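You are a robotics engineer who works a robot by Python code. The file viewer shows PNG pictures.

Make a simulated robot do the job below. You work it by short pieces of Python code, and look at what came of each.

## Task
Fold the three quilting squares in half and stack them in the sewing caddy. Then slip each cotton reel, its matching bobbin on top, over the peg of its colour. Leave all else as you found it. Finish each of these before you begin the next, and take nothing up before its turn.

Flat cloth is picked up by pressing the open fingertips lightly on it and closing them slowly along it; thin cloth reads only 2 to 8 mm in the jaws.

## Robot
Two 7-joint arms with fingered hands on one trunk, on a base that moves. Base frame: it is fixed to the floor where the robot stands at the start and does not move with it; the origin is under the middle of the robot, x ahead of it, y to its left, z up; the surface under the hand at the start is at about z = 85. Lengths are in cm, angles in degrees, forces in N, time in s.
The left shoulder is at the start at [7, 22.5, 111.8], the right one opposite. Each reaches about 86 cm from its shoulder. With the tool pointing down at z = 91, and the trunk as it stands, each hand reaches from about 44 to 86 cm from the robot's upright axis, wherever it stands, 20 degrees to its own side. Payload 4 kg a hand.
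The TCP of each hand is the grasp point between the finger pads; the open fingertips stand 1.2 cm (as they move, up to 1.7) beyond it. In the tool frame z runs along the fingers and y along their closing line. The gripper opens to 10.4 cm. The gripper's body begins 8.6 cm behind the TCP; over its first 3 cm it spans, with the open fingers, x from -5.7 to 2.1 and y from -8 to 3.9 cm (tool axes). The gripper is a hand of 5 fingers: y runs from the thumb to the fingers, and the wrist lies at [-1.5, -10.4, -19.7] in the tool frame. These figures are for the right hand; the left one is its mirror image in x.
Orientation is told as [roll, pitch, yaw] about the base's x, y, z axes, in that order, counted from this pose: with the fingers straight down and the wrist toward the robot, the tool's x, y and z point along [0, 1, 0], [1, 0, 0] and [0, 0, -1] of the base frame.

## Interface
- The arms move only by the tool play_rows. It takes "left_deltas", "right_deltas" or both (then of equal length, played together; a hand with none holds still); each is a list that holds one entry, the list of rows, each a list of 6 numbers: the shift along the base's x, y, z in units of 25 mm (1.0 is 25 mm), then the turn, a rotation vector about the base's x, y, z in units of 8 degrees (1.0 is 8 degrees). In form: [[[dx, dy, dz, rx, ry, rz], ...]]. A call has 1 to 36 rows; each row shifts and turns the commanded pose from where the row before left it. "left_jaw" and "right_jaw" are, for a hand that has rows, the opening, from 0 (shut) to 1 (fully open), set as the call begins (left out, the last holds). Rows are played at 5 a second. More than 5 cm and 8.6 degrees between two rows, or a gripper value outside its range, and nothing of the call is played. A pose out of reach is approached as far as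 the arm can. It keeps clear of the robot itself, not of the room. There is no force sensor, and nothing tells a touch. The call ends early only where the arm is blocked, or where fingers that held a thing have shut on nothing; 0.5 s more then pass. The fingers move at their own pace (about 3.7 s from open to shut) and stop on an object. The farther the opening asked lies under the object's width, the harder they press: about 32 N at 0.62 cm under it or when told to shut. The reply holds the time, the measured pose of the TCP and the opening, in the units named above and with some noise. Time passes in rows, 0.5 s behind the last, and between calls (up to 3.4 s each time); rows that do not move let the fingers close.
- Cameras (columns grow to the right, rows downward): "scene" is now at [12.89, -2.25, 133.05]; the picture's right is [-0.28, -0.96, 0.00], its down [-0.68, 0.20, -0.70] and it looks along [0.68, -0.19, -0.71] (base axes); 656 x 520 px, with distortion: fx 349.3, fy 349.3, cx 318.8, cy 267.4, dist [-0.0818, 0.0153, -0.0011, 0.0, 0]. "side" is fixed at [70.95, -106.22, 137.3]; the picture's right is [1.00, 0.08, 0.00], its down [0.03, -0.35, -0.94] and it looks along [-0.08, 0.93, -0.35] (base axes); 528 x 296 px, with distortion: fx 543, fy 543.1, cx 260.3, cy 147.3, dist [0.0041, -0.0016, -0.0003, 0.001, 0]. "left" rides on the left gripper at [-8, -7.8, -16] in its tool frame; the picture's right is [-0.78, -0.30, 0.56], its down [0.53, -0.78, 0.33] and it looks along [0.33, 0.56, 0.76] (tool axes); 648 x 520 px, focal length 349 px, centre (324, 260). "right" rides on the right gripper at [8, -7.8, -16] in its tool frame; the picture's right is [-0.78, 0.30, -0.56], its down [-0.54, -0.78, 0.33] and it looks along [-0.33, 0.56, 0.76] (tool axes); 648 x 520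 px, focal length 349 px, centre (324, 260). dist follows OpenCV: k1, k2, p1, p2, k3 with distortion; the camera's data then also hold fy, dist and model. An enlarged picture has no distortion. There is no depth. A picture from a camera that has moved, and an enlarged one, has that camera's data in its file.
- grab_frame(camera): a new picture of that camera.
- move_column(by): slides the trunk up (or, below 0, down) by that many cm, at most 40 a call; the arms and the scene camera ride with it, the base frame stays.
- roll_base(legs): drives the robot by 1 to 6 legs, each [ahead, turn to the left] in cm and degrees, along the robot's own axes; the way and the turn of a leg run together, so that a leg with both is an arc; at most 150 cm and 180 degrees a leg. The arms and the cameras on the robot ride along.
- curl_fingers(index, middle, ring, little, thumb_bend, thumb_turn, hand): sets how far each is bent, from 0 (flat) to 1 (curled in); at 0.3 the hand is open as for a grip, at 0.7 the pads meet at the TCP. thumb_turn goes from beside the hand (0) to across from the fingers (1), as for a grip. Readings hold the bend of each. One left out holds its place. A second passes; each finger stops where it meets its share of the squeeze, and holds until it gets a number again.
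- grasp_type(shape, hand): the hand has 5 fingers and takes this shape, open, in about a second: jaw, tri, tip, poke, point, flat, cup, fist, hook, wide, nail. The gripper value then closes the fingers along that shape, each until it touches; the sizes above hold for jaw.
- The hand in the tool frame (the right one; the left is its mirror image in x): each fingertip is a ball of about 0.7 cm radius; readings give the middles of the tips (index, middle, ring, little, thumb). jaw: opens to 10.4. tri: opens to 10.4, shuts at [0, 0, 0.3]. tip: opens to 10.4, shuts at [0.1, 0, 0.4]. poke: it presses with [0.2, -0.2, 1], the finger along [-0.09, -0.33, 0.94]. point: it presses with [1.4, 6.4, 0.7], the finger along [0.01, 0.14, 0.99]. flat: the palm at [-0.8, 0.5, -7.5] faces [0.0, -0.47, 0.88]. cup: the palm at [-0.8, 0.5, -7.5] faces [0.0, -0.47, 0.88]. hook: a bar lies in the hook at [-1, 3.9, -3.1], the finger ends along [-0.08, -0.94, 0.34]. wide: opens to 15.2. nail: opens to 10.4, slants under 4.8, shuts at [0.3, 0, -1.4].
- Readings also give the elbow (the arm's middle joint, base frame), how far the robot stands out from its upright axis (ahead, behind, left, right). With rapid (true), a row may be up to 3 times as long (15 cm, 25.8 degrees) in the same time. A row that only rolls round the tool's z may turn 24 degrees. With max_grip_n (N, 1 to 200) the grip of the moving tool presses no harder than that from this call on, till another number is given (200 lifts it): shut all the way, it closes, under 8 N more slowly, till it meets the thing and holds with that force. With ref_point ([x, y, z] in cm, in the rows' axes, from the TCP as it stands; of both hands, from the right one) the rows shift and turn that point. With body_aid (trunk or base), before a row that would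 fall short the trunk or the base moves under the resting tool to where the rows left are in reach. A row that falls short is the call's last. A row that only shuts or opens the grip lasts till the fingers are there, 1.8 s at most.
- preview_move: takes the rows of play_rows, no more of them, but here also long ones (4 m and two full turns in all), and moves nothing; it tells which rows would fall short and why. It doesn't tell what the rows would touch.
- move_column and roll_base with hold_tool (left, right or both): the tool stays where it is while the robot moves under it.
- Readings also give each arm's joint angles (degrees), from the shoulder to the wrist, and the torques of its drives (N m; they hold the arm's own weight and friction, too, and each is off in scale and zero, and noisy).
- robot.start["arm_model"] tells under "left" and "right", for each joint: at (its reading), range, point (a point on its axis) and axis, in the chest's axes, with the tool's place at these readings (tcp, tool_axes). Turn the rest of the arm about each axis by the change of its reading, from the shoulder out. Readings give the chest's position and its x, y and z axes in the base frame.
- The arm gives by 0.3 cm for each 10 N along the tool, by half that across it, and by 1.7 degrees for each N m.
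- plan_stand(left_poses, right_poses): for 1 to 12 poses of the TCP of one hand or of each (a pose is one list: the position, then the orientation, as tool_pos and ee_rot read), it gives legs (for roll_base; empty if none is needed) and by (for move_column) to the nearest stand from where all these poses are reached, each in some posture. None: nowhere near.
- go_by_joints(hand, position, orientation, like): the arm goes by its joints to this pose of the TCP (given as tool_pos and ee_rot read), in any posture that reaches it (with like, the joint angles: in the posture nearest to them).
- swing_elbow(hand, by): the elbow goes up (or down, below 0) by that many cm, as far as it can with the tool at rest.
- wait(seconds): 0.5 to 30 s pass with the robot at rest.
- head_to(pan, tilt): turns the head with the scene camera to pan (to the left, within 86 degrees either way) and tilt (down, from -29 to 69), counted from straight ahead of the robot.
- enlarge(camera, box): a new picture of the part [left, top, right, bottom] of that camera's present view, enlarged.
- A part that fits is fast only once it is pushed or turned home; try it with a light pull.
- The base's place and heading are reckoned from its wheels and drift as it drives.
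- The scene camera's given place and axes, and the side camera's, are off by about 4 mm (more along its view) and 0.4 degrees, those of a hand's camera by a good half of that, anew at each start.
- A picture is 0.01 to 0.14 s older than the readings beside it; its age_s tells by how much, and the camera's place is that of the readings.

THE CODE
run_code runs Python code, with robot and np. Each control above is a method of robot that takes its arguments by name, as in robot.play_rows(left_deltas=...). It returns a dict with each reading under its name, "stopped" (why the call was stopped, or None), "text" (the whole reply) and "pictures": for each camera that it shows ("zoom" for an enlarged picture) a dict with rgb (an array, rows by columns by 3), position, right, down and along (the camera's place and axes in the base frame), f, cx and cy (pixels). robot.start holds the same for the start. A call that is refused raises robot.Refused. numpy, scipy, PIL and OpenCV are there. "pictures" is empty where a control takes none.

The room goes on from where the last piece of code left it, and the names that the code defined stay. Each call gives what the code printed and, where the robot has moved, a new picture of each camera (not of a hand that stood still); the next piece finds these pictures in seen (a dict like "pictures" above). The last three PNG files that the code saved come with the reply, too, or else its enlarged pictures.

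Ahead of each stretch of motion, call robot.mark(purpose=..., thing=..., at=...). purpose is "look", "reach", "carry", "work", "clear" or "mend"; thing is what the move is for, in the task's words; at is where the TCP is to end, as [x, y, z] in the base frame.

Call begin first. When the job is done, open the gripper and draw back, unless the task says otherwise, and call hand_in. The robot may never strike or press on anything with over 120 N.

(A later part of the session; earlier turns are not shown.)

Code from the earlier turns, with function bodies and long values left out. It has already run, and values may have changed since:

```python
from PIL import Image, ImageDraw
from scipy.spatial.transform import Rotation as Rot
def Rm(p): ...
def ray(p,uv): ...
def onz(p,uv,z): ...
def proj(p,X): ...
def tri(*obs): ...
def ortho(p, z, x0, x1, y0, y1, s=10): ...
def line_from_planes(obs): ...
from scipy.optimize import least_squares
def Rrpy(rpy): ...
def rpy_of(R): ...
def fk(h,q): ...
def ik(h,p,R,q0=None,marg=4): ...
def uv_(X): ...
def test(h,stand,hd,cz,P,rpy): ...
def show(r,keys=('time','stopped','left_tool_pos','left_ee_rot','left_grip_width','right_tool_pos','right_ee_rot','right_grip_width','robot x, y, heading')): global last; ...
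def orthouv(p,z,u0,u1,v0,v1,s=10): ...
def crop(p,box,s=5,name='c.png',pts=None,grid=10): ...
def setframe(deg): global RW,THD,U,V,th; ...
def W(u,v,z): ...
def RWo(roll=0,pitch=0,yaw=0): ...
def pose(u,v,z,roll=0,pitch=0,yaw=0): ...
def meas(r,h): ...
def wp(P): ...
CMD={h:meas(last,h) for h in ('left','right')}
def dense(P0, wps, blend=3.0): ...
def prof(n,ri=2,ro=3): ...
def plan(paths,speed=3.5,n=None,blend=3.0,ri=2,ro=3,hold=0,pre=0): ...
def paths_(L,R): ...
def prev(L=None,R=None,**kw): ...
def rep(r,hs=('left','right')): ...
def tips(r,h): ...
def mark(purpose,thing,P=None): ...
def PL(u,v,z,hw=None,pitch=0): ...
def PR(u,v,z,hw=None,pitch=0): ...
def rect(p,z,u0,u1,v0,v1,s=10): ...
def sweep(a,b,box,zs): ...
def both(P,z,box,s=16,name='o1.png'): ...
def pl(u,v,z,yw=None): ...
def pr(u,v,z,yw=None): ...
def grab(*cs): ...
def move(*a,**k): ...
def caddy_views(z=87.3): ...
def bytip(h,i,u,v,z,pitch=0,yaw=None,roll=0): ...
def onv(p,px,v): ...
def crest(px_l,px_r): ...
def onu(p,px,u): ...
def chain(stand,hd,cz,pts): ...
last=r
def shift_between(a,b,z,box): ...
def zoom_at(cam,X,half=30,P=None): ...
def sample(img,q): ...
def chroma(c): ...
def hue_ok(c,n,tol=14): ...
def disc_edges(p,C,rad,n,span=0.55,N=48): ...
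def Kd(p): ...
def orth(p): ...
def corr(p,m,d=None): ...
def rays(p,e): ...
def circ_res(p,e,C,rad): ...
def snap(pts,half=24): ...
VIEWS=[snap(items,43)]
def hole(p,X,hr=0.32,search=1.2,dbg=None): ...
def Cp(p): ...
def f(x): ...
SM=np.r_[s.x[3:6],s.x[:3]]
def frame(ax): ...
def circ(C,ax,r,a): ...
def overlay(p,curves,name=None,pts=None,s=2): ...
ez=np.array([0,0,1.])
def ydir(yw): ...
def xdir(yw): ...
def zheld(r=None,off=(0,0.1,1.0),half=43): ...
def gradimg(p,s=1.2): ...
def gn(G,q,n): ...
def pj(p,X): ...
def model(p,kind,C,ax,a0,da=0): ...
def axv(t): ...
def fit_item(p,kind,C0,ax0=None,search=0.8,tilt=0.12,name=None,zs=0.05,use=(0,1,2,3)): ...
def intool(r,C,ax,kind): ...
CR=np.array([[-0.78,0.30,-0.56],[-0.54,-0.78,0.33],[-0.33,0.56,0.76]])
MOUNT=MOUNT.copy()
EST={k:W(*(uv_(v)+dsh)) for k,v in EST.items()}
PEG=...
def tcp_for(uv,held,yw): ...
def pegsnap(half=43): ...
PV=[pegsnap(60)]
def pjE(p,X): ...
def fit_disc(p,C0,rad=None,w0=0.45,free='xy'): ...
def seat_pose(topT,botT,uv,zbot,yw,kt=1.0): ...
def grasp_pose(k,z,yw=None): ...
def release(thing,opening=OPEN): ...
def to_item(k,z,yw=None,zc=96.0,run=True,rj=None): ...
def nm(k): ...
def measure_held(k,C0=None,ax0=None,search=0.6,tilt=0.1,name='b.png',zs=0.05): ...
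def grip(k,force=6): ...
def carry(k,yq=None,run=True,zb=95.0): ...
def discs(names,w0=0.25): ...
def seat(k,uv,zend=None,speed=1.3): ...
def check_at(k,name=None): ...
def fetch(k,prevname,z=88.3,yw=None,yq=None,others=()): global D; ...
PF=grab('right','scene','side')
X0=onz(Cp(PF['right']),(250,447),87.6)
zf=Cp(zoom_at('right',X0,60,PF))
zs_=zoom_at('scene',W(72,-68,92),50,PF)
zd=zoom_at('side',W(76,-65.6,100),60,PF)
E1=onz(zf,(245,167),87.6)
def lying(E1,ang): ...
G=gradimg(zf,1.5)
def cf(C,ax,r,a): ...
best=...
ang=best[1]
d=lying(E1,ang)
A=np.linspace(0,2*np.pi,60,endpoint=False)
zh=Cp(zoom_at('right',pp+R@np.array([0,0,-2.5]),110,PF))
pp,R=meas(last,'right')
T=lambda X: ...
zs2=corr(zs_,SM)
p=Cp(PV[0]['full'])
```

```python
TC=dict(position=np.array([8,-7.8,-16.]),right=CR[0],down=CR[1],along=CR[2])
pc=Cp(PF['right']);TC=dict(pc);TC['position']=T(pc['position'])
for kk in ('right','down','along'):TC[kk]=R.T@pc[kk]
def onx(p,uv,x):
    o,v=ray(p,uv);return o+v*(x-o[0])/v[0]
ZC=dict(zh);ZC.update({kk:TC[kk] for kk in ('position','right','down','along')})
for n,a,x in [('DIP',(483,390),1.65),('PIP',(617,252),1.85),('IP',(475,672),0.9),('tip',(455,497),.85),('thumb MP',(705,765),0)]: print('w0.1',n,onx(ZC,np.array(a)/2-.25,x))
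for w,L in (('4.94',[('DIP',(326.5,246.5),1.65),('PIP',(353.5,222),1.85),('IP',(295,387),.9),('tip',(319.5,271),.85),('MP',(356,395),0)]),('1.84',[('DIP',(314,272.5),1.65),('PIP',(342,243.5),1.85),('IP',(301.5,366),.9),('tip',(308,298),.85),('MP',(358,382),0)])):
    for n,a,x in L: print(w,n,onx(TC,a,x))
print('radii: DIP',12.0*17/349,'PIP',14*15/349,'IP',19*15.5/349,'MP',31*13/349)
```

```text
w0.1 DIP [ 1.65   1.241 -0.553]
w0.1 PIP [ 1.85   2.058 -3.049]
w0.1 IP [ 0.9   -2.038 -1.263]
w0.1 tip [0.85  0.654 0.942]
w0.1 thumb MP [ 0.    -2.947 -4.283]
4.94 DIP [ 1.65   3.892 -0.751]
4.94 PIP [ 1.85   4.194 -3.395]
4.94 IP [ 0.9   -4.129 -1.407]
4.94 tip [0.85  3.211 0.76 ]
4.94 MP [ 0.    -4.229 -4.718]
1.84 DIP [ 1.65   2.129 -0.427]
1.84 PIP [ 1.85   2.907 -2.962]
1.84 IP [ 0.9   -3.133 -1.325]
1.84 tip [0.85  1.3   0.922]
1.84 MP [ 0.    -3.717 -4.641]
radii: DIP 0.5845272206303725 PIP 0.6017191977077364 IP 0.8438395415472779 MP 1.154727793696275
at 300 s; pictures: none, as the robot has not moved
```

```python
SM2=SM.copy()
def f(x): return (proj(corr(zs_,SM+np.r_[0,0,0,x[0],x[1],0]),W(76.2,-65.95,92.25))-np.array([526/2-.25,422/2-.25]))
x=least_squares(f,[0,0]).x;SM2[3:5]+=x;zs2=corr(zs_,SM2)
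for n,a,b in [('ring joint face',(918,388),(702,150)),('index DIP face',(483,390),(485,198)),('index PIP face',(617,252),(507,80)),('thumb IP face',(475,672),(540,260))]:
    X,e=tri((zh,np.array(a)/2-.25),(zs2,np.array(b)/2-.25));print(n,T(X),e)
def spheres(h,ht=None):
    ht=h if ht is None else ht;S=[]
    def seg(a,b,n=5):
        for t in np.linspace(0,1,n):S.append(np.array(a)*(1-t)+np.array(b)*t)
    for x in (.9,-.9):
        P=[(x,h,.4,.7),(x,.86*h+1.1,-.9,.78),(x,.63*h+2.15,-3.3,.9),(x,3,-7.5,1.1)]
        for i in range(3):seg(P[i],P[i+1])
    P=[(0,-ht,.3,.75),(0,-(.83*ht+1.38),-1.35,.95),(0,-(.45*ht+2.8),-4.65,1.25),(0,-3,-9,1.7)]
    for i in range(3):seg(P[i],P[i+1])
    for x,dz in ((-2.7,0),(-4.2,-.8)):
        P=[(x,3,-7.8+dz,1.),(x,1.3,-3.9+dz,.85),(x,-.7,-4.2+dz,.75),(x,-.75,-5.5+dz,.7)]
        for i in range(3):seg(P[i],P[i+1])
    for x in (-4.3,-2,.6):
        for y,z in ((2.5,-8.5),(-1,-10),(-4,-12),(-6,-14)):S.append(np.array([x,y,z,1.6]))
    S.append(np.array([8,-7.8,-16,3.]));return np.array(S)
OB=[(66.97,-65.88,1.5,90.1),(66.99,-71.55,1.5,90.1),(76.2,-71.55,1.5,90.1)]+[(v[0],v[1],.25,92.25) for v in PEG.values()]
def clear(p,Rw,S,detail=False):
    X=p+S[:,:3]@Rw.T;ds=[]
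    for u,v,r_,zt in OB:
        a=np.hypot(X[:,0]-u,X[:,1]-v)-r_;b=X[:,2]-zt;ds.append((np.where((a>0)&(b>0),np.hypot(a,b),np.maximum(a,b))-S[:,3]).min())
    a=np.maximum(-62.3-X[:,1],X[:,1]+61.4);b=X[:,2]-89.9;ds.append((np.where((a>0)&(b>0),np.hypot(a,b),np.maximum(a,b))-S[:,3]).min())
    ds.append((X[:,2]-S[:,3]-86.1).min()+0.5)
    return np.round(ds,2) if detail else min(ds)
c0=np.array([69.687,-66.758,87.6]);dd=ydir(63.5);nn=ydir(-26.5)
def Rt(yw,lean=0,tilt=0): return Rrpy([0,0,yw])@Rot.from_euler('y',lean,degrees=True).as_matrix()@Rot.from_euler('x',tilt,degrees=True).as_matrix()
print('across')
for s_ in (2,2.5,3,3.5,4,5):
    out=[]
    for yw in range(-60,21,10):
        m=np.radians(yw+26.5);h=2.05/np.cos(m)+0.9*abs(np.tan(m))*.5+0.25;S=spheres(h);b=(-9,)
        for do in (-.5,0,.5):
            for tl in (-20,-10,0,10,20):
                R_=Rt(yw,0,tl);p=c0+s_*nn+do*dd-R_@np.array([0,0,.35])+[0,0,.1];b=max(b,(round(clear(p,R_,S),2),do,tl))
        out.append((yw,)+b)
    print(s_,[tuple(float(x) for x in o) for o in out])
print('ends')
for s_ in (0,1,2,2.5,3,3.5,4,5):
    out=[]
    for yw in (43.5,53.5,63.5,73.5,83.5,-116.5):
        S=spheres(3.1);R_=Rt(yw);p=c0+s_*nn+[0,0,.9];out.append((yw,float(round(clear(p,R_,S),2))))
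    print(s_,out)
```

```text
ring joint face [-3.163  3.885 -1.537] [0.43, 0.43]
index DIP face [ 1.799  1.043 -0.879] [0.01, 0.01]
index PIP face [ 1.994  1.813 -3.374] [0.01, 0.01]
thumb IP face [ 0.966 -2.103 -1.438] [0.02, 0.02]
across
2 [(-60.0, 0.34, 0.0, -10.0), (-50.0, 0.27, 0.5, 0.0), (-40.0, -0.15, 0.5, 10.0), (-30.0, -0.29, 0.5, 10.0), (-20.0, -0.45, 0.5, 20.0), (-10.0, -0.1, 0.5, 20.0), (0.0, 0.02, -0.5, 20.0), (10.0, 0.08, -0.5, -10.0), (20.0, -0.12, 0.0, 0.0)]
2.5 [(-60.0, 0.16, -0.5, -20.0), (-50.0, 0.35, 0.5, -10.0), (-40.0, -0.02, 0.5, 0.0), (-30.0, -0.32, 0.5, 0.0), (-20.0, -0.36, 0.5, 10.0), (-10.0, -0.1, 0.5, 20.0), (0.0, 0.11, -0.5, 0.0), (10.0, 0.1, 0.0, -20.0), (20.0, -0.12, 0.5, -10.0)]
3 [(-60.0, -0.29, 0.0, -20.0), (-50.0, 0.32, 0.5, -20.0), (-40.0, 0.0, 0.5, -10.0), (-30.0, -0.45, 0.5, -10.0), (-20.0, -0.3, 0.5, 0.0), (-10.0, -0.05, 0.5, 10.0), (0.0, 0.18, 0.0, 10.0), (10.0, -0.14, 0.0, -20.0), (20.0, -0.45, 0.5, 20.0)]
3.5 [(-60.0, -0.55, 0.5, -20.0), (-50.0, -0.04, 0.5, -20.0), (-40.0, -0.09, 0.5, -20.0), (-30.0, -0.46, 0.5, -10.0), (-20.0, -0.32, 0.5, -10.0), (-10.0, -0.15, 0.5, 0.0), (0.0, 0.04, 0.5, 10.0), (10.0, 0.08, -0.5, 0.0), (20.0, -0.57, -0.5, 10.0)]
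4 [(-60.0, -0.87, 0.5, -20.0), (-50.0, -0.5, 0.5, -20.0), (-40.0, -0.58, 0.5, -20.0), (-30.0, -0.53, 0.5, -20.0), (-20.0, -0.66, 0.5, -10.0), (-10.0, -0.26, 0.5, -10.0), (0.0, 0.3, 0.5, 0.0), (10.0, 0.05, 0.0, 0.0), (20.0, -0.28, -0.5, 20.0)]
5 [(-60.0, -1.23, 0.5, -20.0), (-50.0, -1.22, 0.0, -20.0), (-40.0, -1.28, -0.5, -20.0), (-30.0, -1.23, 0.5, -20.0), (-20.0, -0.93, 0.5, 20.0), (-10.0, -0.44, 0.5, 0.0), (0.0, 0.1, 0.5, -10.0), (10.0, 0.24, 0.5, -20.0), (20.0, -0.22, 0.5, 20.0)]
ends
0 [(43.5, -0.37), (53.5, -0.8), (63.5, -0.89), (73.5, -0.58), (83.5, -0.27), (-116.5, -0.57)]
1 [(43.5, -0.67), (53.5, -0.75), (63.5, -0.45), (73.5, 0.08), (83.5, 0.17), (-116.5, -0.63)]
2 [(43.5, -0.45), (53.5, -0.2), (63.5, 0.3), (73.5, 0.6), (83.5, 0.35), (-116.5, -0.17)]
2.5 [(43.5, -0.4), (53.5, 0.18), (63.5, 0.72), (73.5, 0.82), (83.5, 0.43), (-116.5, 0.18)]
3 [(43.5, -0.89), (53.5, -0.22), (63.5, 0.51), (73.5, 0.78), (83.5, 0.46), (-116.5, 0.58)]
3.5 [(43.5, -0.88), (53.5, -0.69), (63.5, 0.03), (73.5, 0.71), (83.5, 0.41), (-116.5, 0.63)]
4 [(43.5, -0.39), (53.5, -1.0), (63.5, -0.43), (73.5, 0.22), (83.5, 0.53), (-116.5, 0.15)]
5 [(43.5, -0.89), (53.5, -0.3), (63.5, -0.61), (73.5, -0.77), (83.5, -0.16), (-116.5, -0.73)]
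at 300 s; pictures: none, as the robot has not moved
```

```python
from scipy.optimize import differential_evolution, minimize
def dist_lying(X,c,d):
    q=X-c;a=np.abs(q@d)-2;b=np.linalg.norm(q-np.outer(q@d,d),axis=1)-1.5;return np.where((a>0)&(b>0),np.hypot(a,b),np.maximum(a,b))
def ev(x,c=c0,show=False,lim=22,rt=1.1,rf=0.75):
    p=x[:3];R_=Rt(x[3],x[4],x[5]);h=x[6];S=spheres(h);X=p+S[:,:3]@R_.T
    cl=min(clear(p+np.array([0,0,dz]),R_,S) for dz in (0,1,2));cr=min((dist_lying(X+[0,0,dz],c,dd)-S[:,3]).min() for dz in (0,.5,1))
    y=R_[:,1];mid=p+R_@np.array([0,0,.35]);sg=np.sign(y@dd)
    def con(o,side):
        t=(side*2.7-(o-c)@dd)/(y@dd);q=o+t*y-c;q=q-(q@dd)*dd;return q
    qt=con(mid,-sg);qf=con(mid,sg);mis=np.degrees(np.arccos(abs(y@dd)))
    pen=max(0,np.linalg.norm(qt)-rt)+max(0,np.linalg.norm(qf)-rf)+max(0,mis-lim)/10
    if show: print(np.round(x,2),'clear',clear(p,R_,S,True),'reel',round(cr,2),'thumb n,z',round(qt@nn,2),round(qt[2],2),'fingers',round(qf@nn,2),round(qf[2],2),'mis',round(mis,1))
    return -min(cl,cr)+3*pen
for b in ((55,100),(25,60),(-125,-80),(-155,-115)):
    s=differential_evolution(ev,[(68,72),(-68.5,-65),(87.5,89.5),b,(-20,20),(-20,20),(2.7,4)],maxiter=45,popsize=10,seed=1,polish=False,tol=1e-4);print(-s.fun);ev(s.x,show=True)
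```

```text
0.252063964199855
[ 70.31 -67.    88.18  77.37  19.66  -7.81   3.17] clear [1.69 0.25 0.64 2.92 1.49 4.77 0.8  4.27 0.3  0.26 1.14] reel 0.26 thumb n,z 1.09 -0.11 fingers 0.02 0.6 mis 13.4
-0.08404328420206131
[ 69.38 -66.49  88.22  47.31 -11.29  -4.16   2.89] clear [ 0.58 -0.08  4.38  1.79  1.13  6.56  4.39  8.49  3.26 -0.08  1.37] reel -0.08 thumb n,z -1.09 0.07 fingers 0.39 0.47 mis 15.9
0.05645891390252644
[  70.43  -67.04   87.65 -120.66  -18.55  -12.08    2.88] clear [1.3  0.07 3.22 0.79 1.29 6.11 3.35 6.93 1.21 0.07 0.45] reel 0.06 thumb n,z 0.68 -0.82 fingers 0.66 0.27 mis 11.4
0.075454441023036
[  70.14  -66.92   87.88 -128.04  -12.36  -14.38    3.05] clear [0.83 0.08 4.48 0.48 1.29 6.   4.7  8.02 1.57 0.08 0.51] reel 0.08 thumb n,z 0.79 -0.74 fingers -0.01 0.63 mis 16.3
at 300 s; pictures: none, as the robot has not moved
```

```python
def spheres(h,ht=None):
    ht=h if ht is None else ht;S=[]
    def seg(a,b,n=5):
        for t in np.linspace(0,1,n):S.append(np.array(a)*(1-t)+np.array(b)*t)
    for x in (.9,-.9):
        P=[(x,h,.4,.7),(x,.97*h+.62,-.95,.8),(x*1.1,.78*h+1.5,-3.45,.92),(x*1.1,3,-7.5,1.1)]
        for i in range(3):seg(P[i],P[i+1])
    P=[(0,-ht,.3,.75),(0,-(.85*ht+1.31),-1.42,.95),(0,-(.45*ht+2.8),-4.65,1.25),(0,-3,-9,1.7)]
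    for i in range(3):seg(P[i],P[i+1])
    for x,dz in ((-2.7,0),(-4.2,-.8)):
        P=[(x,3,-7.8+dz,1.),(x,1.3,-3.9+dz,.85),(x,-.7,-4.2+dz,.75),(x,-.75,-5.5+dz,.7)]
        for i in range(3):seg(P[i],P[i+1])
    for x in (-4.3,-2,.6):
        for y,z in ((2.5,-8.5),(-1,-10),(-4,-12),(-6,-14)):S.append(np.array([x,y,z,1.6]))
    S.append(np.array([8,-7.8,-16,3.]));return np.array(S)
# overlay the model on the head-camera picture
S=spheres(0.65,0.93);im=Image.fromarray(zs2['rgb']).resize((1312,1040));d_=ImageDraw.Draw(im)
for s_ in S:
    X=pp+R@s_[:3];c=(proj(zs2,X)+.5)*2;r_=2*s_[3]*zs2['f']/((X-zs2['position'])@zs2['along']);d_.ellipse([c[0]-r_,c[1]-r_,c[0]+r_,c[1]+r_],outline='cyan')
im.crop((400,0,1000,450)).resize((1200,900)).save('a.png')
sols=[]
for rt,rf in ((1.1,.75),(.9,.65),(.7,.55)):
    s=differential_evolution(lambda x:ev(x,rt=rt,rf=rf),[(69,71.5),(-68,-66),(87.6,89),(60,95),(-10,30),(-20,10),(2.7,3.8)],maxiter=60,popsize=10,seed=2,polish=False,tol=1e-4);print(-s.fun);ev(s.x,show=True);sols.append(s.x)
```

```text
0.2719219499881971
[ 70.35 -67.04  88.37  75.43  20.94  -5.41   3.15] clear [1.76 0.27 0.71 2.99 1.51 4.89 0.8  4.54 0.31 0.39 1.46] reel 0.27 thumb n,z 1.07 0.19 fingers 0.12 0.68 mis 11.2
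0.20879319307049982
[ 70.13 -66.9   88.17  78.23  23.03  -8.45   3.15] clear [1.57 0.21 0.38 2.81 1.45 4.84 0.82 3.83 0.21 0.32 1.12] reel 0.23 thumb n,z 0.88 -0.14 fingers -0.21 0.61 mis 13.8
0.09994413657555534
[ 70.03 -66.87  88.25  74.15  23.01  -3.43   2.95] clear [1.46 0.11 0.58 2.7  1.34 5.08 0.98 4.47 0.11 0.38 1.39] reel 0.1 thumb n,z 0.67 0.18 fingers -0.21 0.48 mis 9.8
at 300 s; pictures: a.png
```

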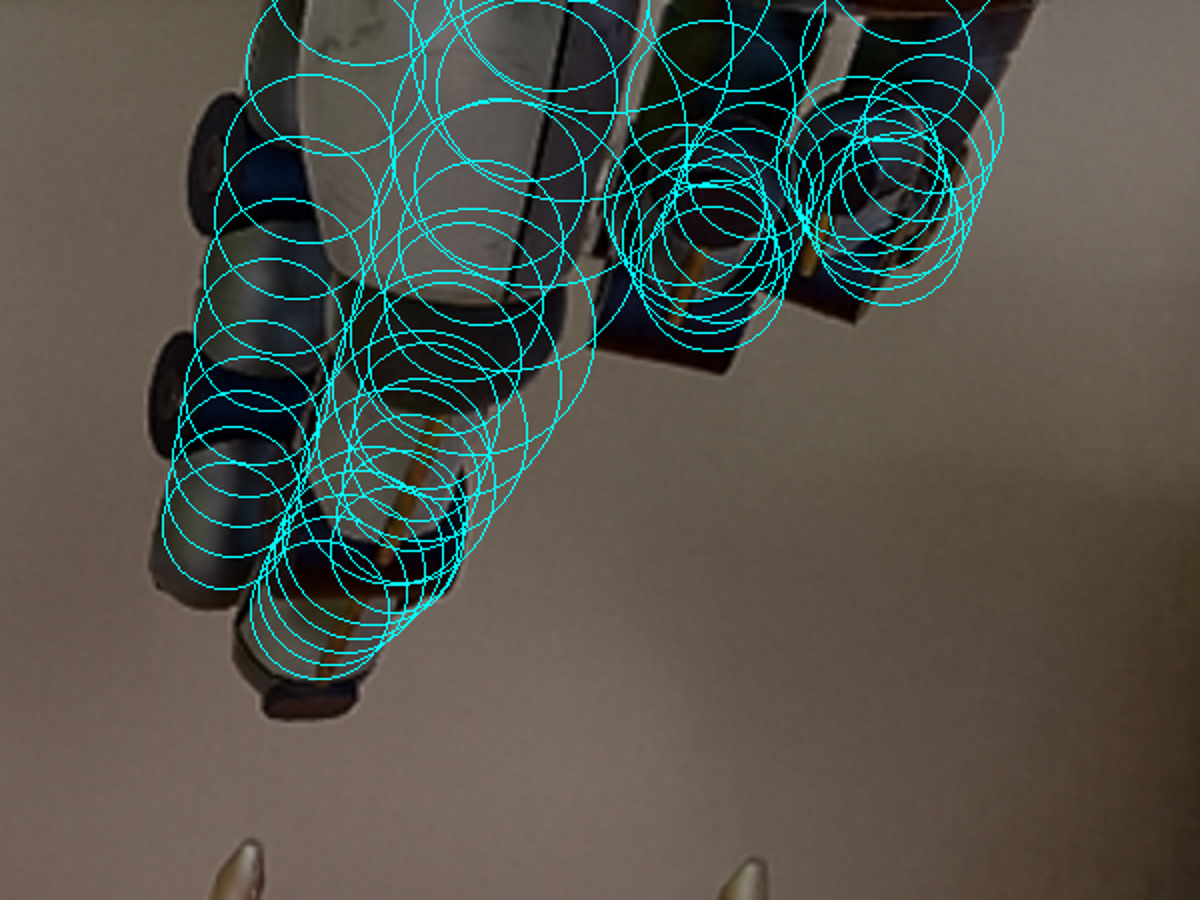

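```python
xg=np.array([70.24,-66.97,88.27,76.8,21,-7,3.17]);ev(xg,show=True)
def PT(u,v,z,yw,lean=0,tilt=0): return (W(u,v,z),RW@Rt(yw,lean,tilt))
Gp=PT(*xg[:6]);Hv=PT(xg[0],xg[1],94.6,*xg[3:6]);print(wp(Gp))
CH=np.array(last['chest axes']);CHp=np.array(last['chest position'])
def track(poses,q0):
    out=[];q=np.array(q0)
    for p,R_ in poses:
        q,e=ik('right',CH@(p-CHp),CH@R_,q);out.append(np.r_[np.round(q),round(e,2)])
    return np.array(out)
q0=last['right_joint angles'];print(track([CMD['right']],q0))
_,_,tj=plan({'right':[Hv,Gp]},speed=3.5);T1=track(tj['right'],q0);print(T1[::3],T1[-1])
prev(R=[Hv,Gp],blend=1)
prev(R=[Hv,Gp,PT(71,-67,97,*xg[3:6]),PT(68,-20,97,90,0,0),PT(68,-20,87.3,90,0,0)],blend=1,speed=8)
```

```text
[ 70.24 -66.97  88.27  76.8   21.    -7.     3.17] clear [1.67 0.22 0.63 2.91 1.45 4.82 0.82 4.29 0.27 0.33 1.28] reel 0.27 thumb n,z 0.99 0.02 fingers -0.04 0.65 mis 12.6
[ 70.24  -66.97   88.27   21.144  -6.533  74.28 ]
[[ 93. 120. -93.  95.  63. -61.  48.   0.]]
[[  93.  120.  -93.   95.   63.  -61.   48.    0.]
 [  95.  123.  -94.   92.   75.  -56.   28.    0.]
 [ 103.  124.  -96.   84.   94.  -58.   -4.    0.]
 [ 111.  121.  -99.   72.  108.  -70.  -31.    0.]
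 [ 116.  116. -103.   57.  117.  -85.  -53.    0.]
 [ 125.  106. -118.   38.  126.  -99.  -75.    0.]
 [ 138.  106. -139.   31.  129.  -97.  -83.    0.]] [ 138.  106. -139.   31.  129.  -97.  -83.    0.]
18 rows: every row is in reach
right fingertips at the last pose, as now bent (base frame): [[80.2, -52.6, 88.3], [81.9, -52.3, 87.7], [85.3, -54.7, 92.4], [86.6, -55.0, 92.6], [81.0, -54.1, 87.9]]
17 rows: every row is in reach
right fingertips at the last pose, as now bent (base frame): [[69.5, -7.1, 86.9], [71.2, -6.4, 86.9], [73.0, -7.7, 92.8], [74.1, -7.6, 93.5], [70.6, -8.4, 87.0]]
at 300 s; pictures: scene, side
```

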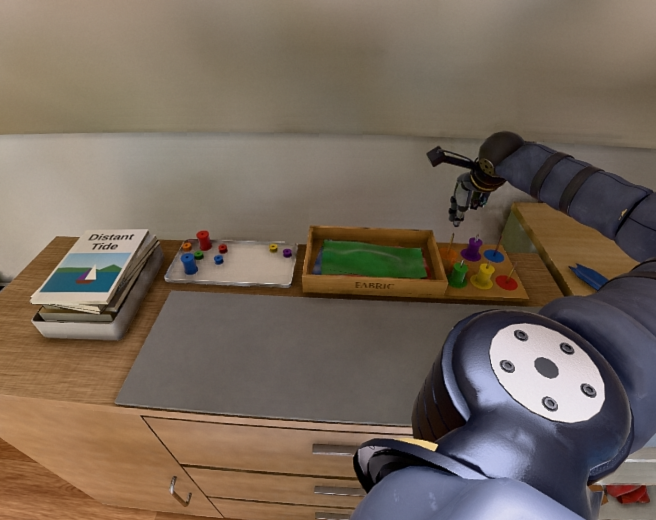

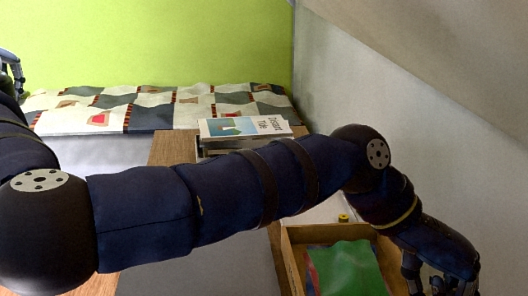

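```python
for ln in (0,8,14):
    s=differential_evolution(lambda x:ev(x,rt=1.05,rf=.75),[(69,71.5),(-68,-66),(87.6,89.3),(60,95),(ln,ln+.01),(-20,10),(2.7,3.8)],maxiter=50,popsize=9,seed=3,polish=False,tol=1e-4);print(-s.fun);ev(s.x,show=True);sols.append(s.x)
    _,_,tj=plan({'right':[PT(s.x[0],s.x[1],94.6,*s.x[3:6]),PT(*s.x[:6])]},speed=3.5);print(track(tj['right'],q0)[-1])
for ln in (0,10):
  for s_ in (0.5,1,1.5):
    s=differential_evolution(lambda x:ev(x,c=c0+s_*nn,rt=.8,rf=.6),[(69,72.5),(-69,-66),(87.6,89.3),(60,95),(ln,ln+.01),(-20,10),(2.7,3.8)],maxiter=25,popsize=8,seed=3,polish=False,tol=1e-4);print(ln,s_,round(-s.fun,2))
```

```text
-0.02257863261305859
[ 70.26 -66.95  88.04  71.74   0.     4.67   2.83] clear [ 1.59  0.01  2.92  2.82  0.96  5.56  2.75  7.89  0.58 -0.02  1.11] reel -0.02 thumb n,z 1.0 0.32 fingers 0.22 -0.13 mis 9.5
[ 111.  120. -110.   72.  111.  -71.  -68.    0.]
0.09922803100789568
[ 70.17 -66.91  88.06  75.31   8.     0.43   2.99] clear [1.49 0.1  2.11 2.72 1.3  5.2  2.16 7.03 0.22 0.12 1.22] reel 0.1 thumb n,z 1.03 0.14 fingers -0.1 0.1 mis 11.9
[ 117.  115. -115.   59.  118.  -82.  -75.    0.]
0.1507299999863705
[ 70.46 -67.1   87.9   68.87  14.     2.28   2.94] clear [1.87 0.15 1.1  3.09 1.38 5.23 1.23 5.94 0.16 0.34 0.89] reel 0.15 thumb n,z 1.04 0.07 fingers 0.48 -0.14 mis 6.3
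[ 118.  112. -118.   53.  120.  -83.  -70.    0.]
0 0.5 0.05
0 1 0.27
0 1.5 0.52
10 0.5 0.21
10 1 0.44
10 1.5 0.57
at 300 s; pictures: none, as the robot has not moved
```

```python
s=differential_evolution(lambda x:ev(x,rt=1.0,rf=.7),[(69,71.5),(-68,-66),(87.8,89.3),(70,80),(16,16.01),(-6,3),(3.0,3.3)],maxiter=50,popsize=9,seed=3,polish=False,tol=1e-4);xg=s.x;ev(xg,show=True)
Gp=PT(*xg[:6]);Gp=(Gp[0]+Gp[1]@np.array([0,.07,0]),Gp[1]);Hv=(Gp[0]+np.array([0,0,5.8]),Gp[1])
mark('mend','orange cotton reel',Gp)
mid=PT(73.5,-66.3,96,30,8,0)
r=move(R=[mid,Hv],rj=2*(xg[6]-.78)/10.4,speed=3.2,ri=2,ro=4,blend=8);print(r['right_fingertips'])
zf2=Cp(zoom_at('right',W(*c0)+np.array([0,0,1]),75));d=lying(0,63.5);E1=W(*(c0+2*dd))
overlay(zf2,[cf(E1,d,1.5,A),cf(E1-4*d,d,.334,A),cf(E1-4*d,d,1.5,A),circ(W(66.99,-71.55,90.1),ez,1.5,A),circ(W(66.97,-65.88,90.1),ez,1.5,A)],'a.png')
```

```text
[ 70.4  -67.02  87.89  70.51  16.01   0.06   3.  ] clear [1.85 0.15 0.88 3.08 1.39 5.13 1.12 5.42 0.17 0.33 0.96] reel 0.16 thumb n,z 1.0 -0.04 fingers 0.33 -0.05 mis 7.0
t 303.9 stopped None
  right at [ 70.431 -66.954  93.72   15.9     0.2    70.5  ] err [ 0.009 -0.002  0.028] w 4.19 q [ 112.  111. -106.   52.  121.  -90.  -67.]
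[[0.9, 2.99, 0.35], [-0.89, 2.99, 0.46], [-2.51, -0.72, -5.51], [-3.62, -0.89, -6.26], [0.06, -2.99, 0.27]]
at 304 s; pictures: scene, right, side, a.png
```

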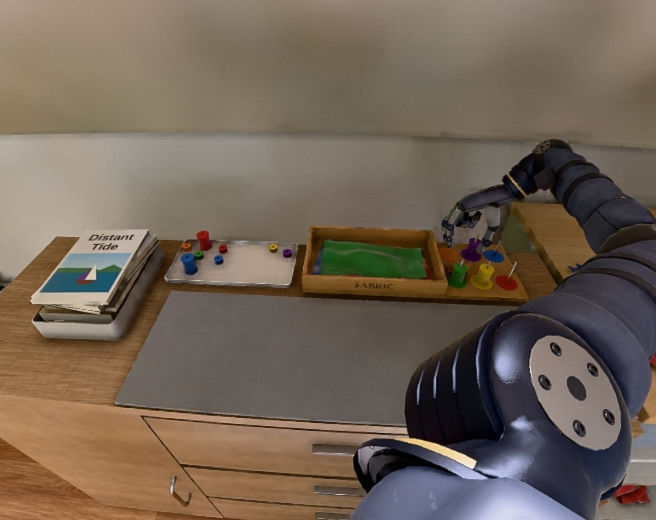

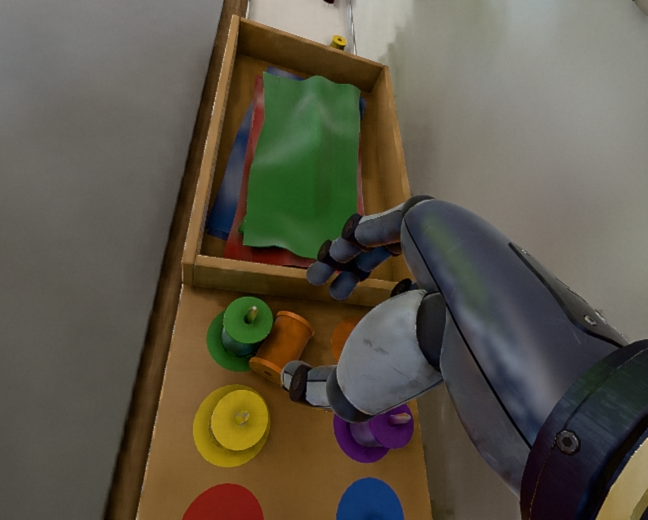

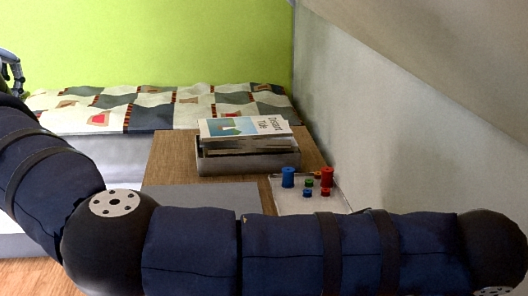

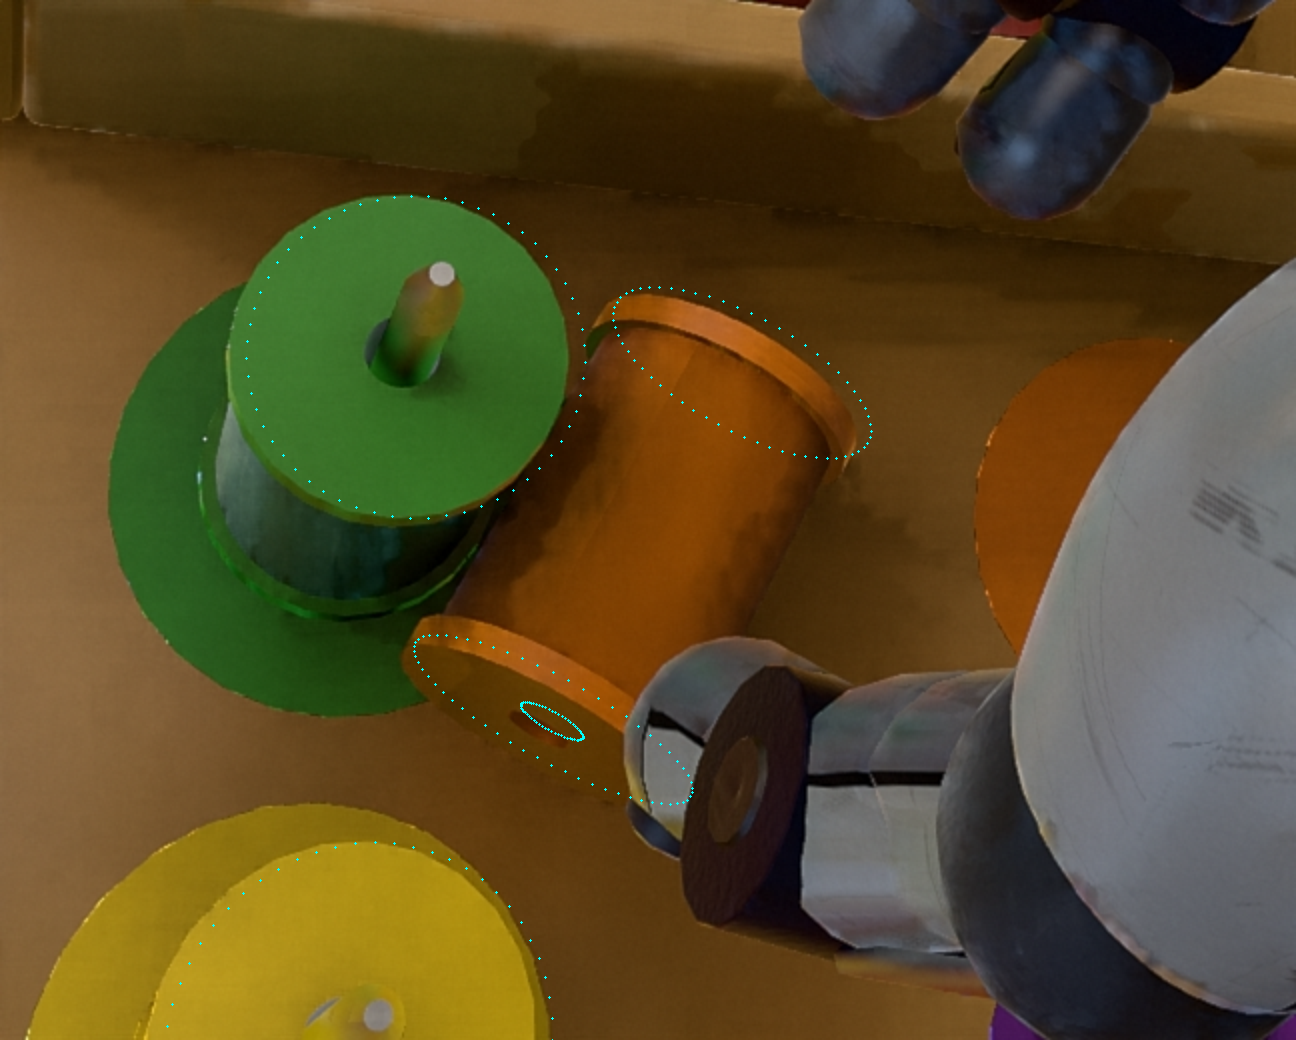

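```python
MOUNT[:3]=CR@np.array([-0.01,-0.05,0.03])
sh=-0.11*xdir(-10)-0.02*ydir(-10);PEG={k_:v+sh[:2] for k_,v in PEG.items()};c1=c0+sh
EST={k_:W(*(uv_(v)-0.11*xdir(20)-0.02*ydir(20))) for k_,v in EST.items()}
Gp=PT(xg[0]+sh[0],xg[1]+sh[1],xg[2]+0.08,*xg[3:6])
r=move(R=[(Gp[0]+np.array([0,0,4.5]),Gp[1]),Gp],speed=1.0,ri=2,ro=3,blend=1);print(r['right_fingertips'])
def show_lying(c,ang,name='a.png',half=60):
    z=Cp(zoom_at('right',W(*c),half));d=lying(0,ang);E1=W(*c)+2*d
    overlay(z,[cf(E1,d,1.5,A),cf(E1-4*d,d,.334,A),cf(E1-4*d,d,1.5,A)],name);return z
z=show_lying(c1,63.5)
```

```text
t 306.0 stopped None
  right at [ 70.302 -67.266  88.12   15.8    -0.1    70.3  ] err [-0.057 -0.143  0.147] w 4.13 q [ 118.  110. -121.   49.  126.  -85.  -73.]
[[0.9, 2.99, 0.35], [-0.91, 2.87, 0.44], [-2.51, -0.72, -5.51], [-3.62, -0.89, -6.26], [0.06, -2.99, 0.27]]
at 306 s; pictures: scene, right, side, a.png
```

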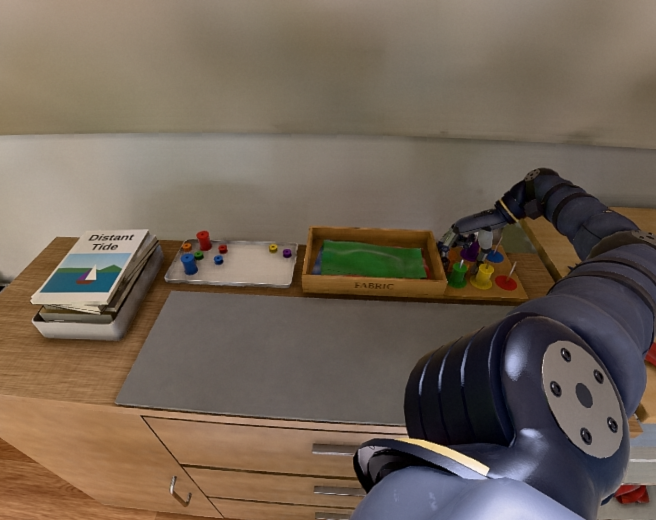

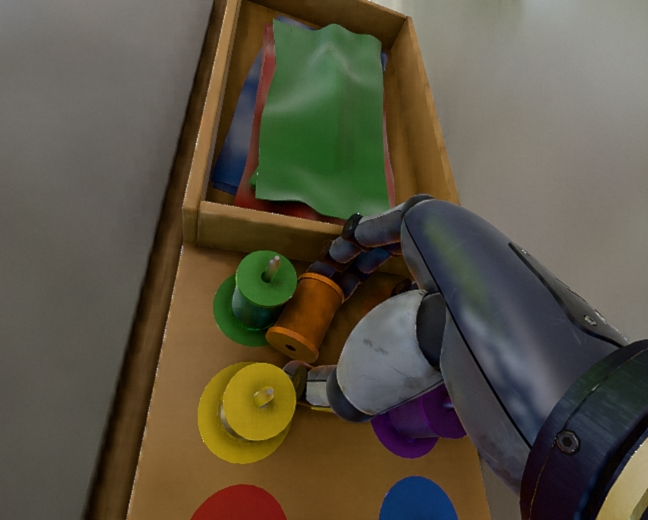

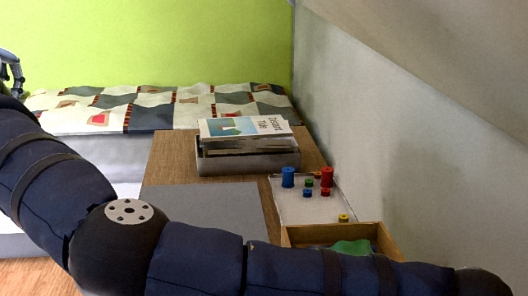

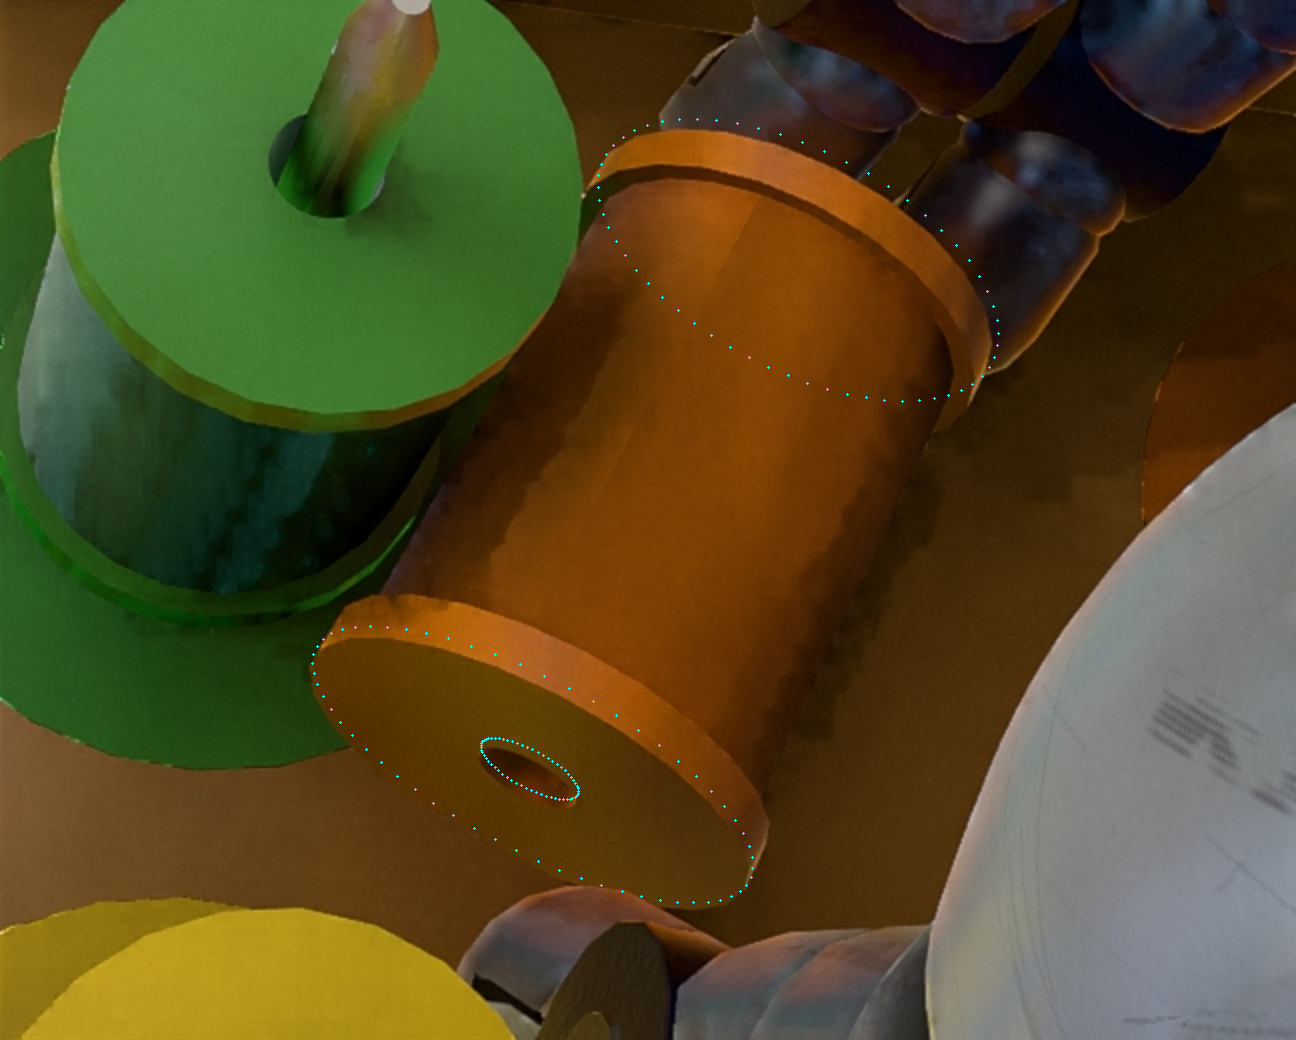

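```python
r=move(R=CMD['right'],rj=3.4/10.4,grip=5,n=1,hold=4);print(r['right_fingertips'],r['right_joint torques'])
z=show_lying(c1,63.5,half=70)
tp=tips(r,'right');print([( round((t-c1)@nn,2),round((t-c1)@dd,2),round(t[2]-87.6,2)) for t in tp])
```

```text
t 307.9 stopped None
  right at [ 70.394 -67.151  88.05   15.9    -0.     70.4  ] err [ 0.035 -0.028  0.077] w 3.78 q [ 118.  110. -121.   49.  126.  -85.  -73.]
[[0.87, 2.72, 0.39], [-0.89, 2.47, 0.43], [-2.53, -0.64, -6.39], [-3.71, -0.62, -6.98], [0.04, -2.66, 0.35]] [-0.47, -12.71, 6.31, 1.95, 0.67, -0.08, -0.15]
[(np.float64(-0.47), np.float64(2.66), np.float64(0.31)), (np.float64(1.23), np.float64(2.62), np.float64(-0.21)), (np.float64(5.03), np.float64(-0.06), np.float64(5.9)), (np.float64(6.31), np.float64(0.12), np.float64(6.15)), (np.float64(0.98), np.float64(-2.58), np.float64(0.12))]
at 308 s; pictures: scene, right, side, a.png
```

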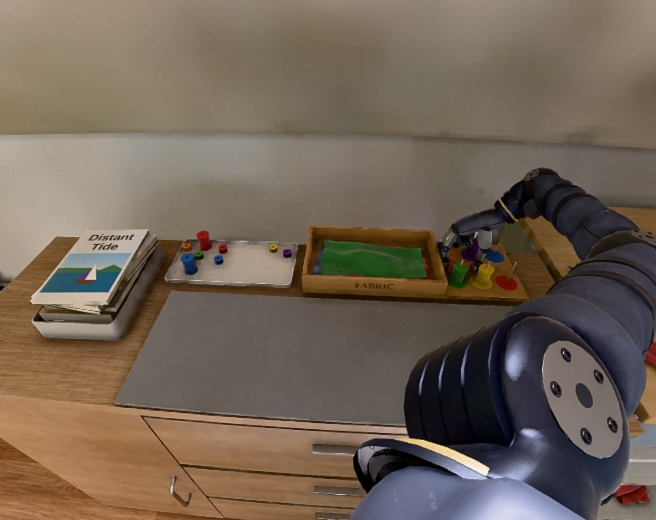

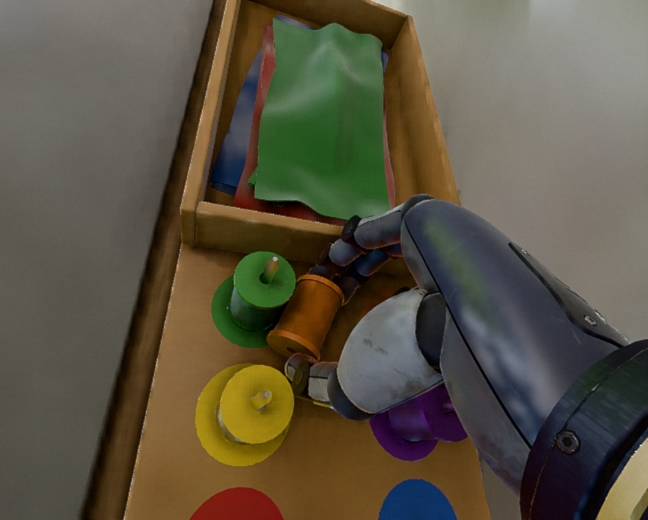

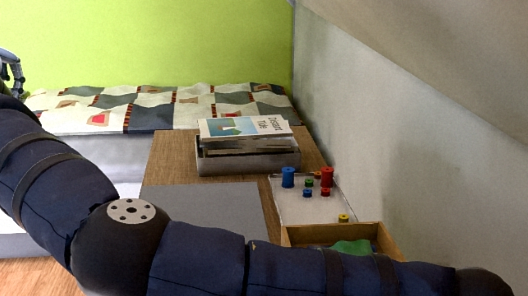

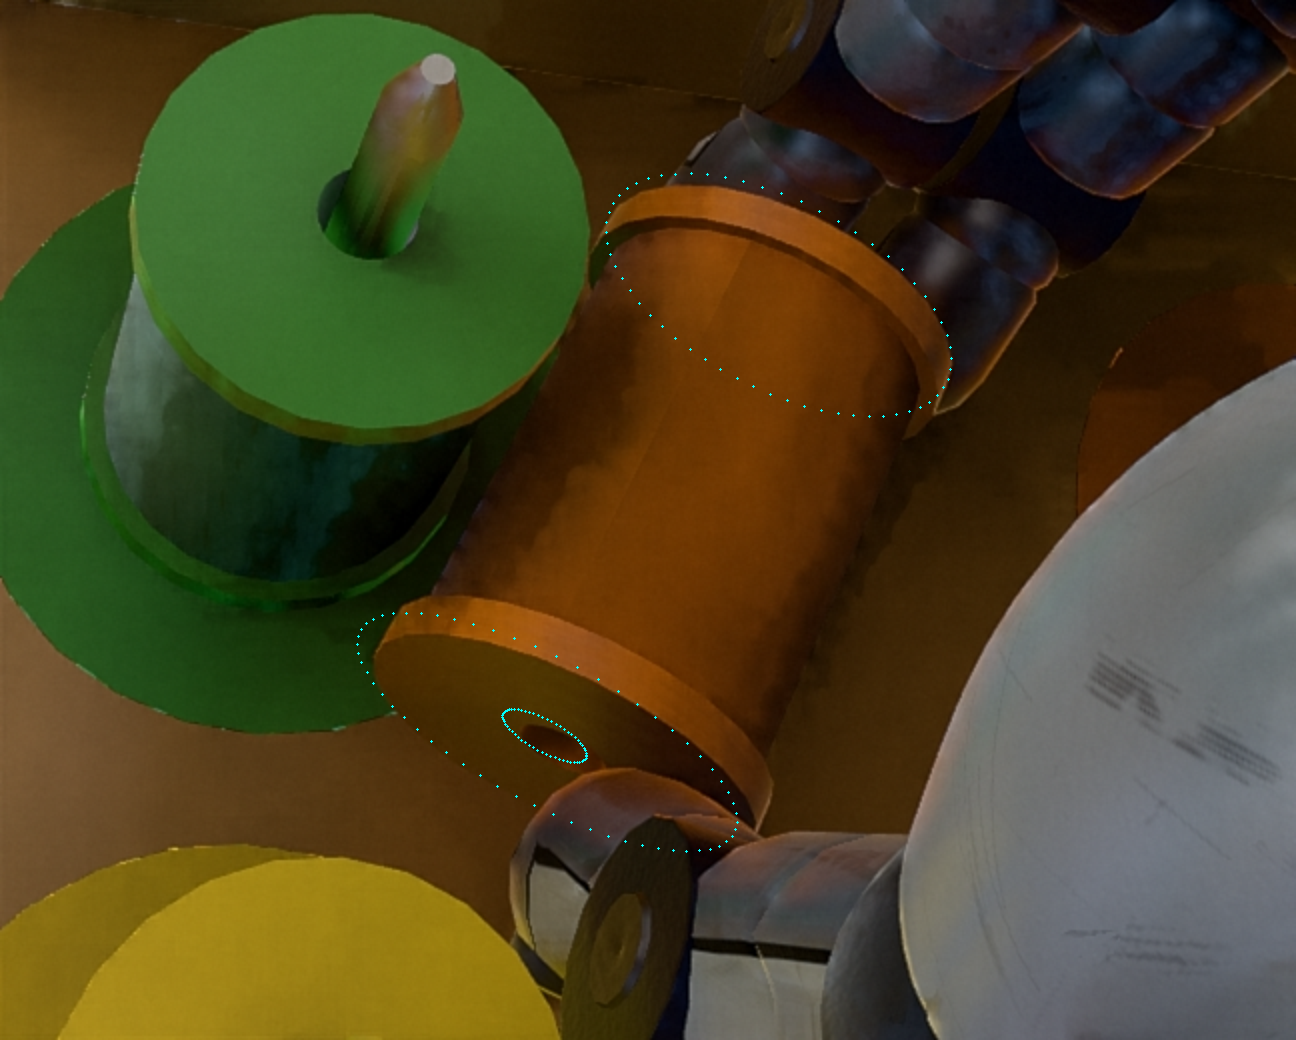

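```python
def fit_lying(z,c,ang,rng=0.5,ra=8,zfix=True):
    G=gradimg(z,1.5);cam=z['position']
    def pts(x,da=0):
        C=W(x[0],x[1],c[2]);d=lying(0,x[2]);sg=np.sign((cam-C)@d);e1=np.cross(ez,d);e2=np.cross(d,e1);w=cam-C;a0=np.arctan2(w@e2,w@e1)
        a=a0+np.linspace(-1.4,1.4,30)+da;fu=np.linspace(0,2*np.pi,50,endpoint=False)+da
        return pj(z,np.vstack([cf(C+2*sg*d,d,1.497,fu),cf(C+2*sg*d,d,.334,fu[::3]),cf(C+1.75*sg*d,d,1.497,a),cf(C-1.75*sg*d,d,1.497,a),cf(C-2*sg*d,d,1.497,a)]))
    def sc(x):
        q=pts(x);t=pts(x,1e-3)-q;t/=np.linalg.norm(t,axis=1)[:,None];return -np.sqrt(np.minimum(gn(G,q[None],np.c_[t[:,1],-t[:,0]][None]),3)).mean()
    s=differential_evolution(sc,[(c[0]-rng,c[0]+rng),(c[1]-rng,c[1]+rng),(ang-ra,ang+ra)],popsize=40,maxiter=60,seed=0,tol=1e-4,polish=False)
    return np.r_[s.x[:2],c[2]],s.x[2],-s.fun
c2,a2,sc=fit_lying(z,c1,65);print(c2,a2,sc)
pp,R=meas(last,'right');cT=R.T@(W(*c2)-pp);dT=R.T@lying(0,a2);print(cT,dT)
def lay_pose(u,v,zc,ang,lean):
    R0=RW@Rt(ang+5,lean,0);d0=R0@dT;d1=lying(0,ang);R1=Rot.from_rotvec(np.cross(d0,d1)).as_matrix()@R0;return (W(u,v,zc)-R1@cT,R1)
c=wp(CMD['right']);P0=CMD['right']
L=lay_pose(69,-17.5,85.08+1.5+0.05,90,4);print(wp(L))
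up1=(P0[0]+W(*(0.3*nn))+np.array([0,0,2]),P0[1]);up2=(P0[0]+W(*(0.3*nn))+np.array([0,0,9]),P0[1]);Lh=(L[0]+np.array([0,0,9]),L[1])
_,_,tj=plan({'right':[up1,up2,Lh,L]},speed=3.2,blend=3,ri=5,ro=5);T1=track(tj['right'],last['right_joint angles']);print(T1[::3],T1[-1])
print([ (round(clear(uv_(p_),RW.T@R_,spheres(2.6)),2)) for p_,R_ in tj['right'][:8]])
G2=PT(69.25,-17.5,86.85,0,45,0);G2h=PT(69.25,-17.5,94,0,45,0);Sp=PT(76.2,-66.3,98,-10,-45,0)
_,_,tj2=plan({'right':[L,Lh,G2h,G2,G2h,Sp,PT(76.2,-66.3,89.6,-10,-45,0)]},speed=4);T2=track(tj2['right'],last['right_joint angles']);print(T2[-50::3],T2[-1])
prev(R=[up1,up2,Lh,L],speed=3.2,blend=3,ri=5,ro=5)
```

```text
[ 69.717 -66.901  87.6  ] 65.65730588960497 1.3156661480286258
[0.571 0.008 0.63 ] [-0.08   0.997 -0.023]
[ 69.612 -17.449  87.218   4.082   0.973  94.642]
[[ 118.  110. -121.   49.  126.  -85.  -73.    0.]
 [ 115.  110. -113.   50.  123.  -88.  -70.    0.]
 [ 111.  110. -100.   58.  119.  -92.  -61.    0.]
 [ 111.  107. -105.   71.  120.  -82.  -54.    0.]
 [ 111.  100. -109.   77.  121.  -73.  -49.    0.]
 [ 108.   89. -112.   78.  123.  -65.  -46.    0.]
 [ 105.   75. -113.   73.  126.  -59.  -45.    0.]
 [  99.   60. -111.   62.  130.  -57.  -49.    0.]
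 [  91.   58. -110.   59.  133.  -51.  -54.    0.]] [  89.   57. -110.   58.  134.  -50.  -56.    0.]
[np.float64(0.28), np.float64(0.35), np.float64(0.6), np.float64(1.15), np.float64(2.28), np.float64(3.77), np.float64(4.31), np.float64(4.71)]
[[ 118.  110. -121.   49.  126.  -85.  -73.    0.]
 [ 118.  110. -123.   63.  125.  -76.  -66.    0.]
 [ 119.  101. -131.   74.  127.  -63.  -59.    0.]
 [ 113.   83. -136.   75.  139.  -50.  -60.    0.]
 [ 103.   64. -132.   66.  147.  -45.  -61.    0.]
 [ 109.   56. -132.   61.  146.  -51.  -56.    0.]
 [ 115.   62. -137.   71.  146.  -38.  -37.    0.]
 [ 120.   67. -143.   82.  136.  -22.  -10.    0.]
 [ 117.   73. -139.   92.   78.  -15.   63.    0.]
 [ 102.   77. -122.  100.   36.  -28.  119.    0.]
 [  91.   74. -118.  100.   18.  -35.  147.    0.]
 [ 105.   86. -117.  106.   49.  -48.  104.    0.]
 [ 109.   93. -112.  105.   57.  -69.   78.    0.]
 [ 109.   97. -108.  102.   52.  -86.   60.    0.]
 [ 105.  101. -107.   97.   40.  -95.   47.    0.]
 [  99.  100. -114.   91.   34.  -90.   50.    0.]] [  97.   98. -119.   89.   35.  -86.   55.    0.]
26 rows: every row is in reach
right fingertips at the last pose, as now bent (base frame): [[70.0, -2.3, 86.8], [71.8, -2.0, 86.7], [74.5, -4.3, 93.3], [75.8, -4.1, 93.8], [72.2, -7.1, 86.9]]
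at 308 s; pictures: scene, side
```

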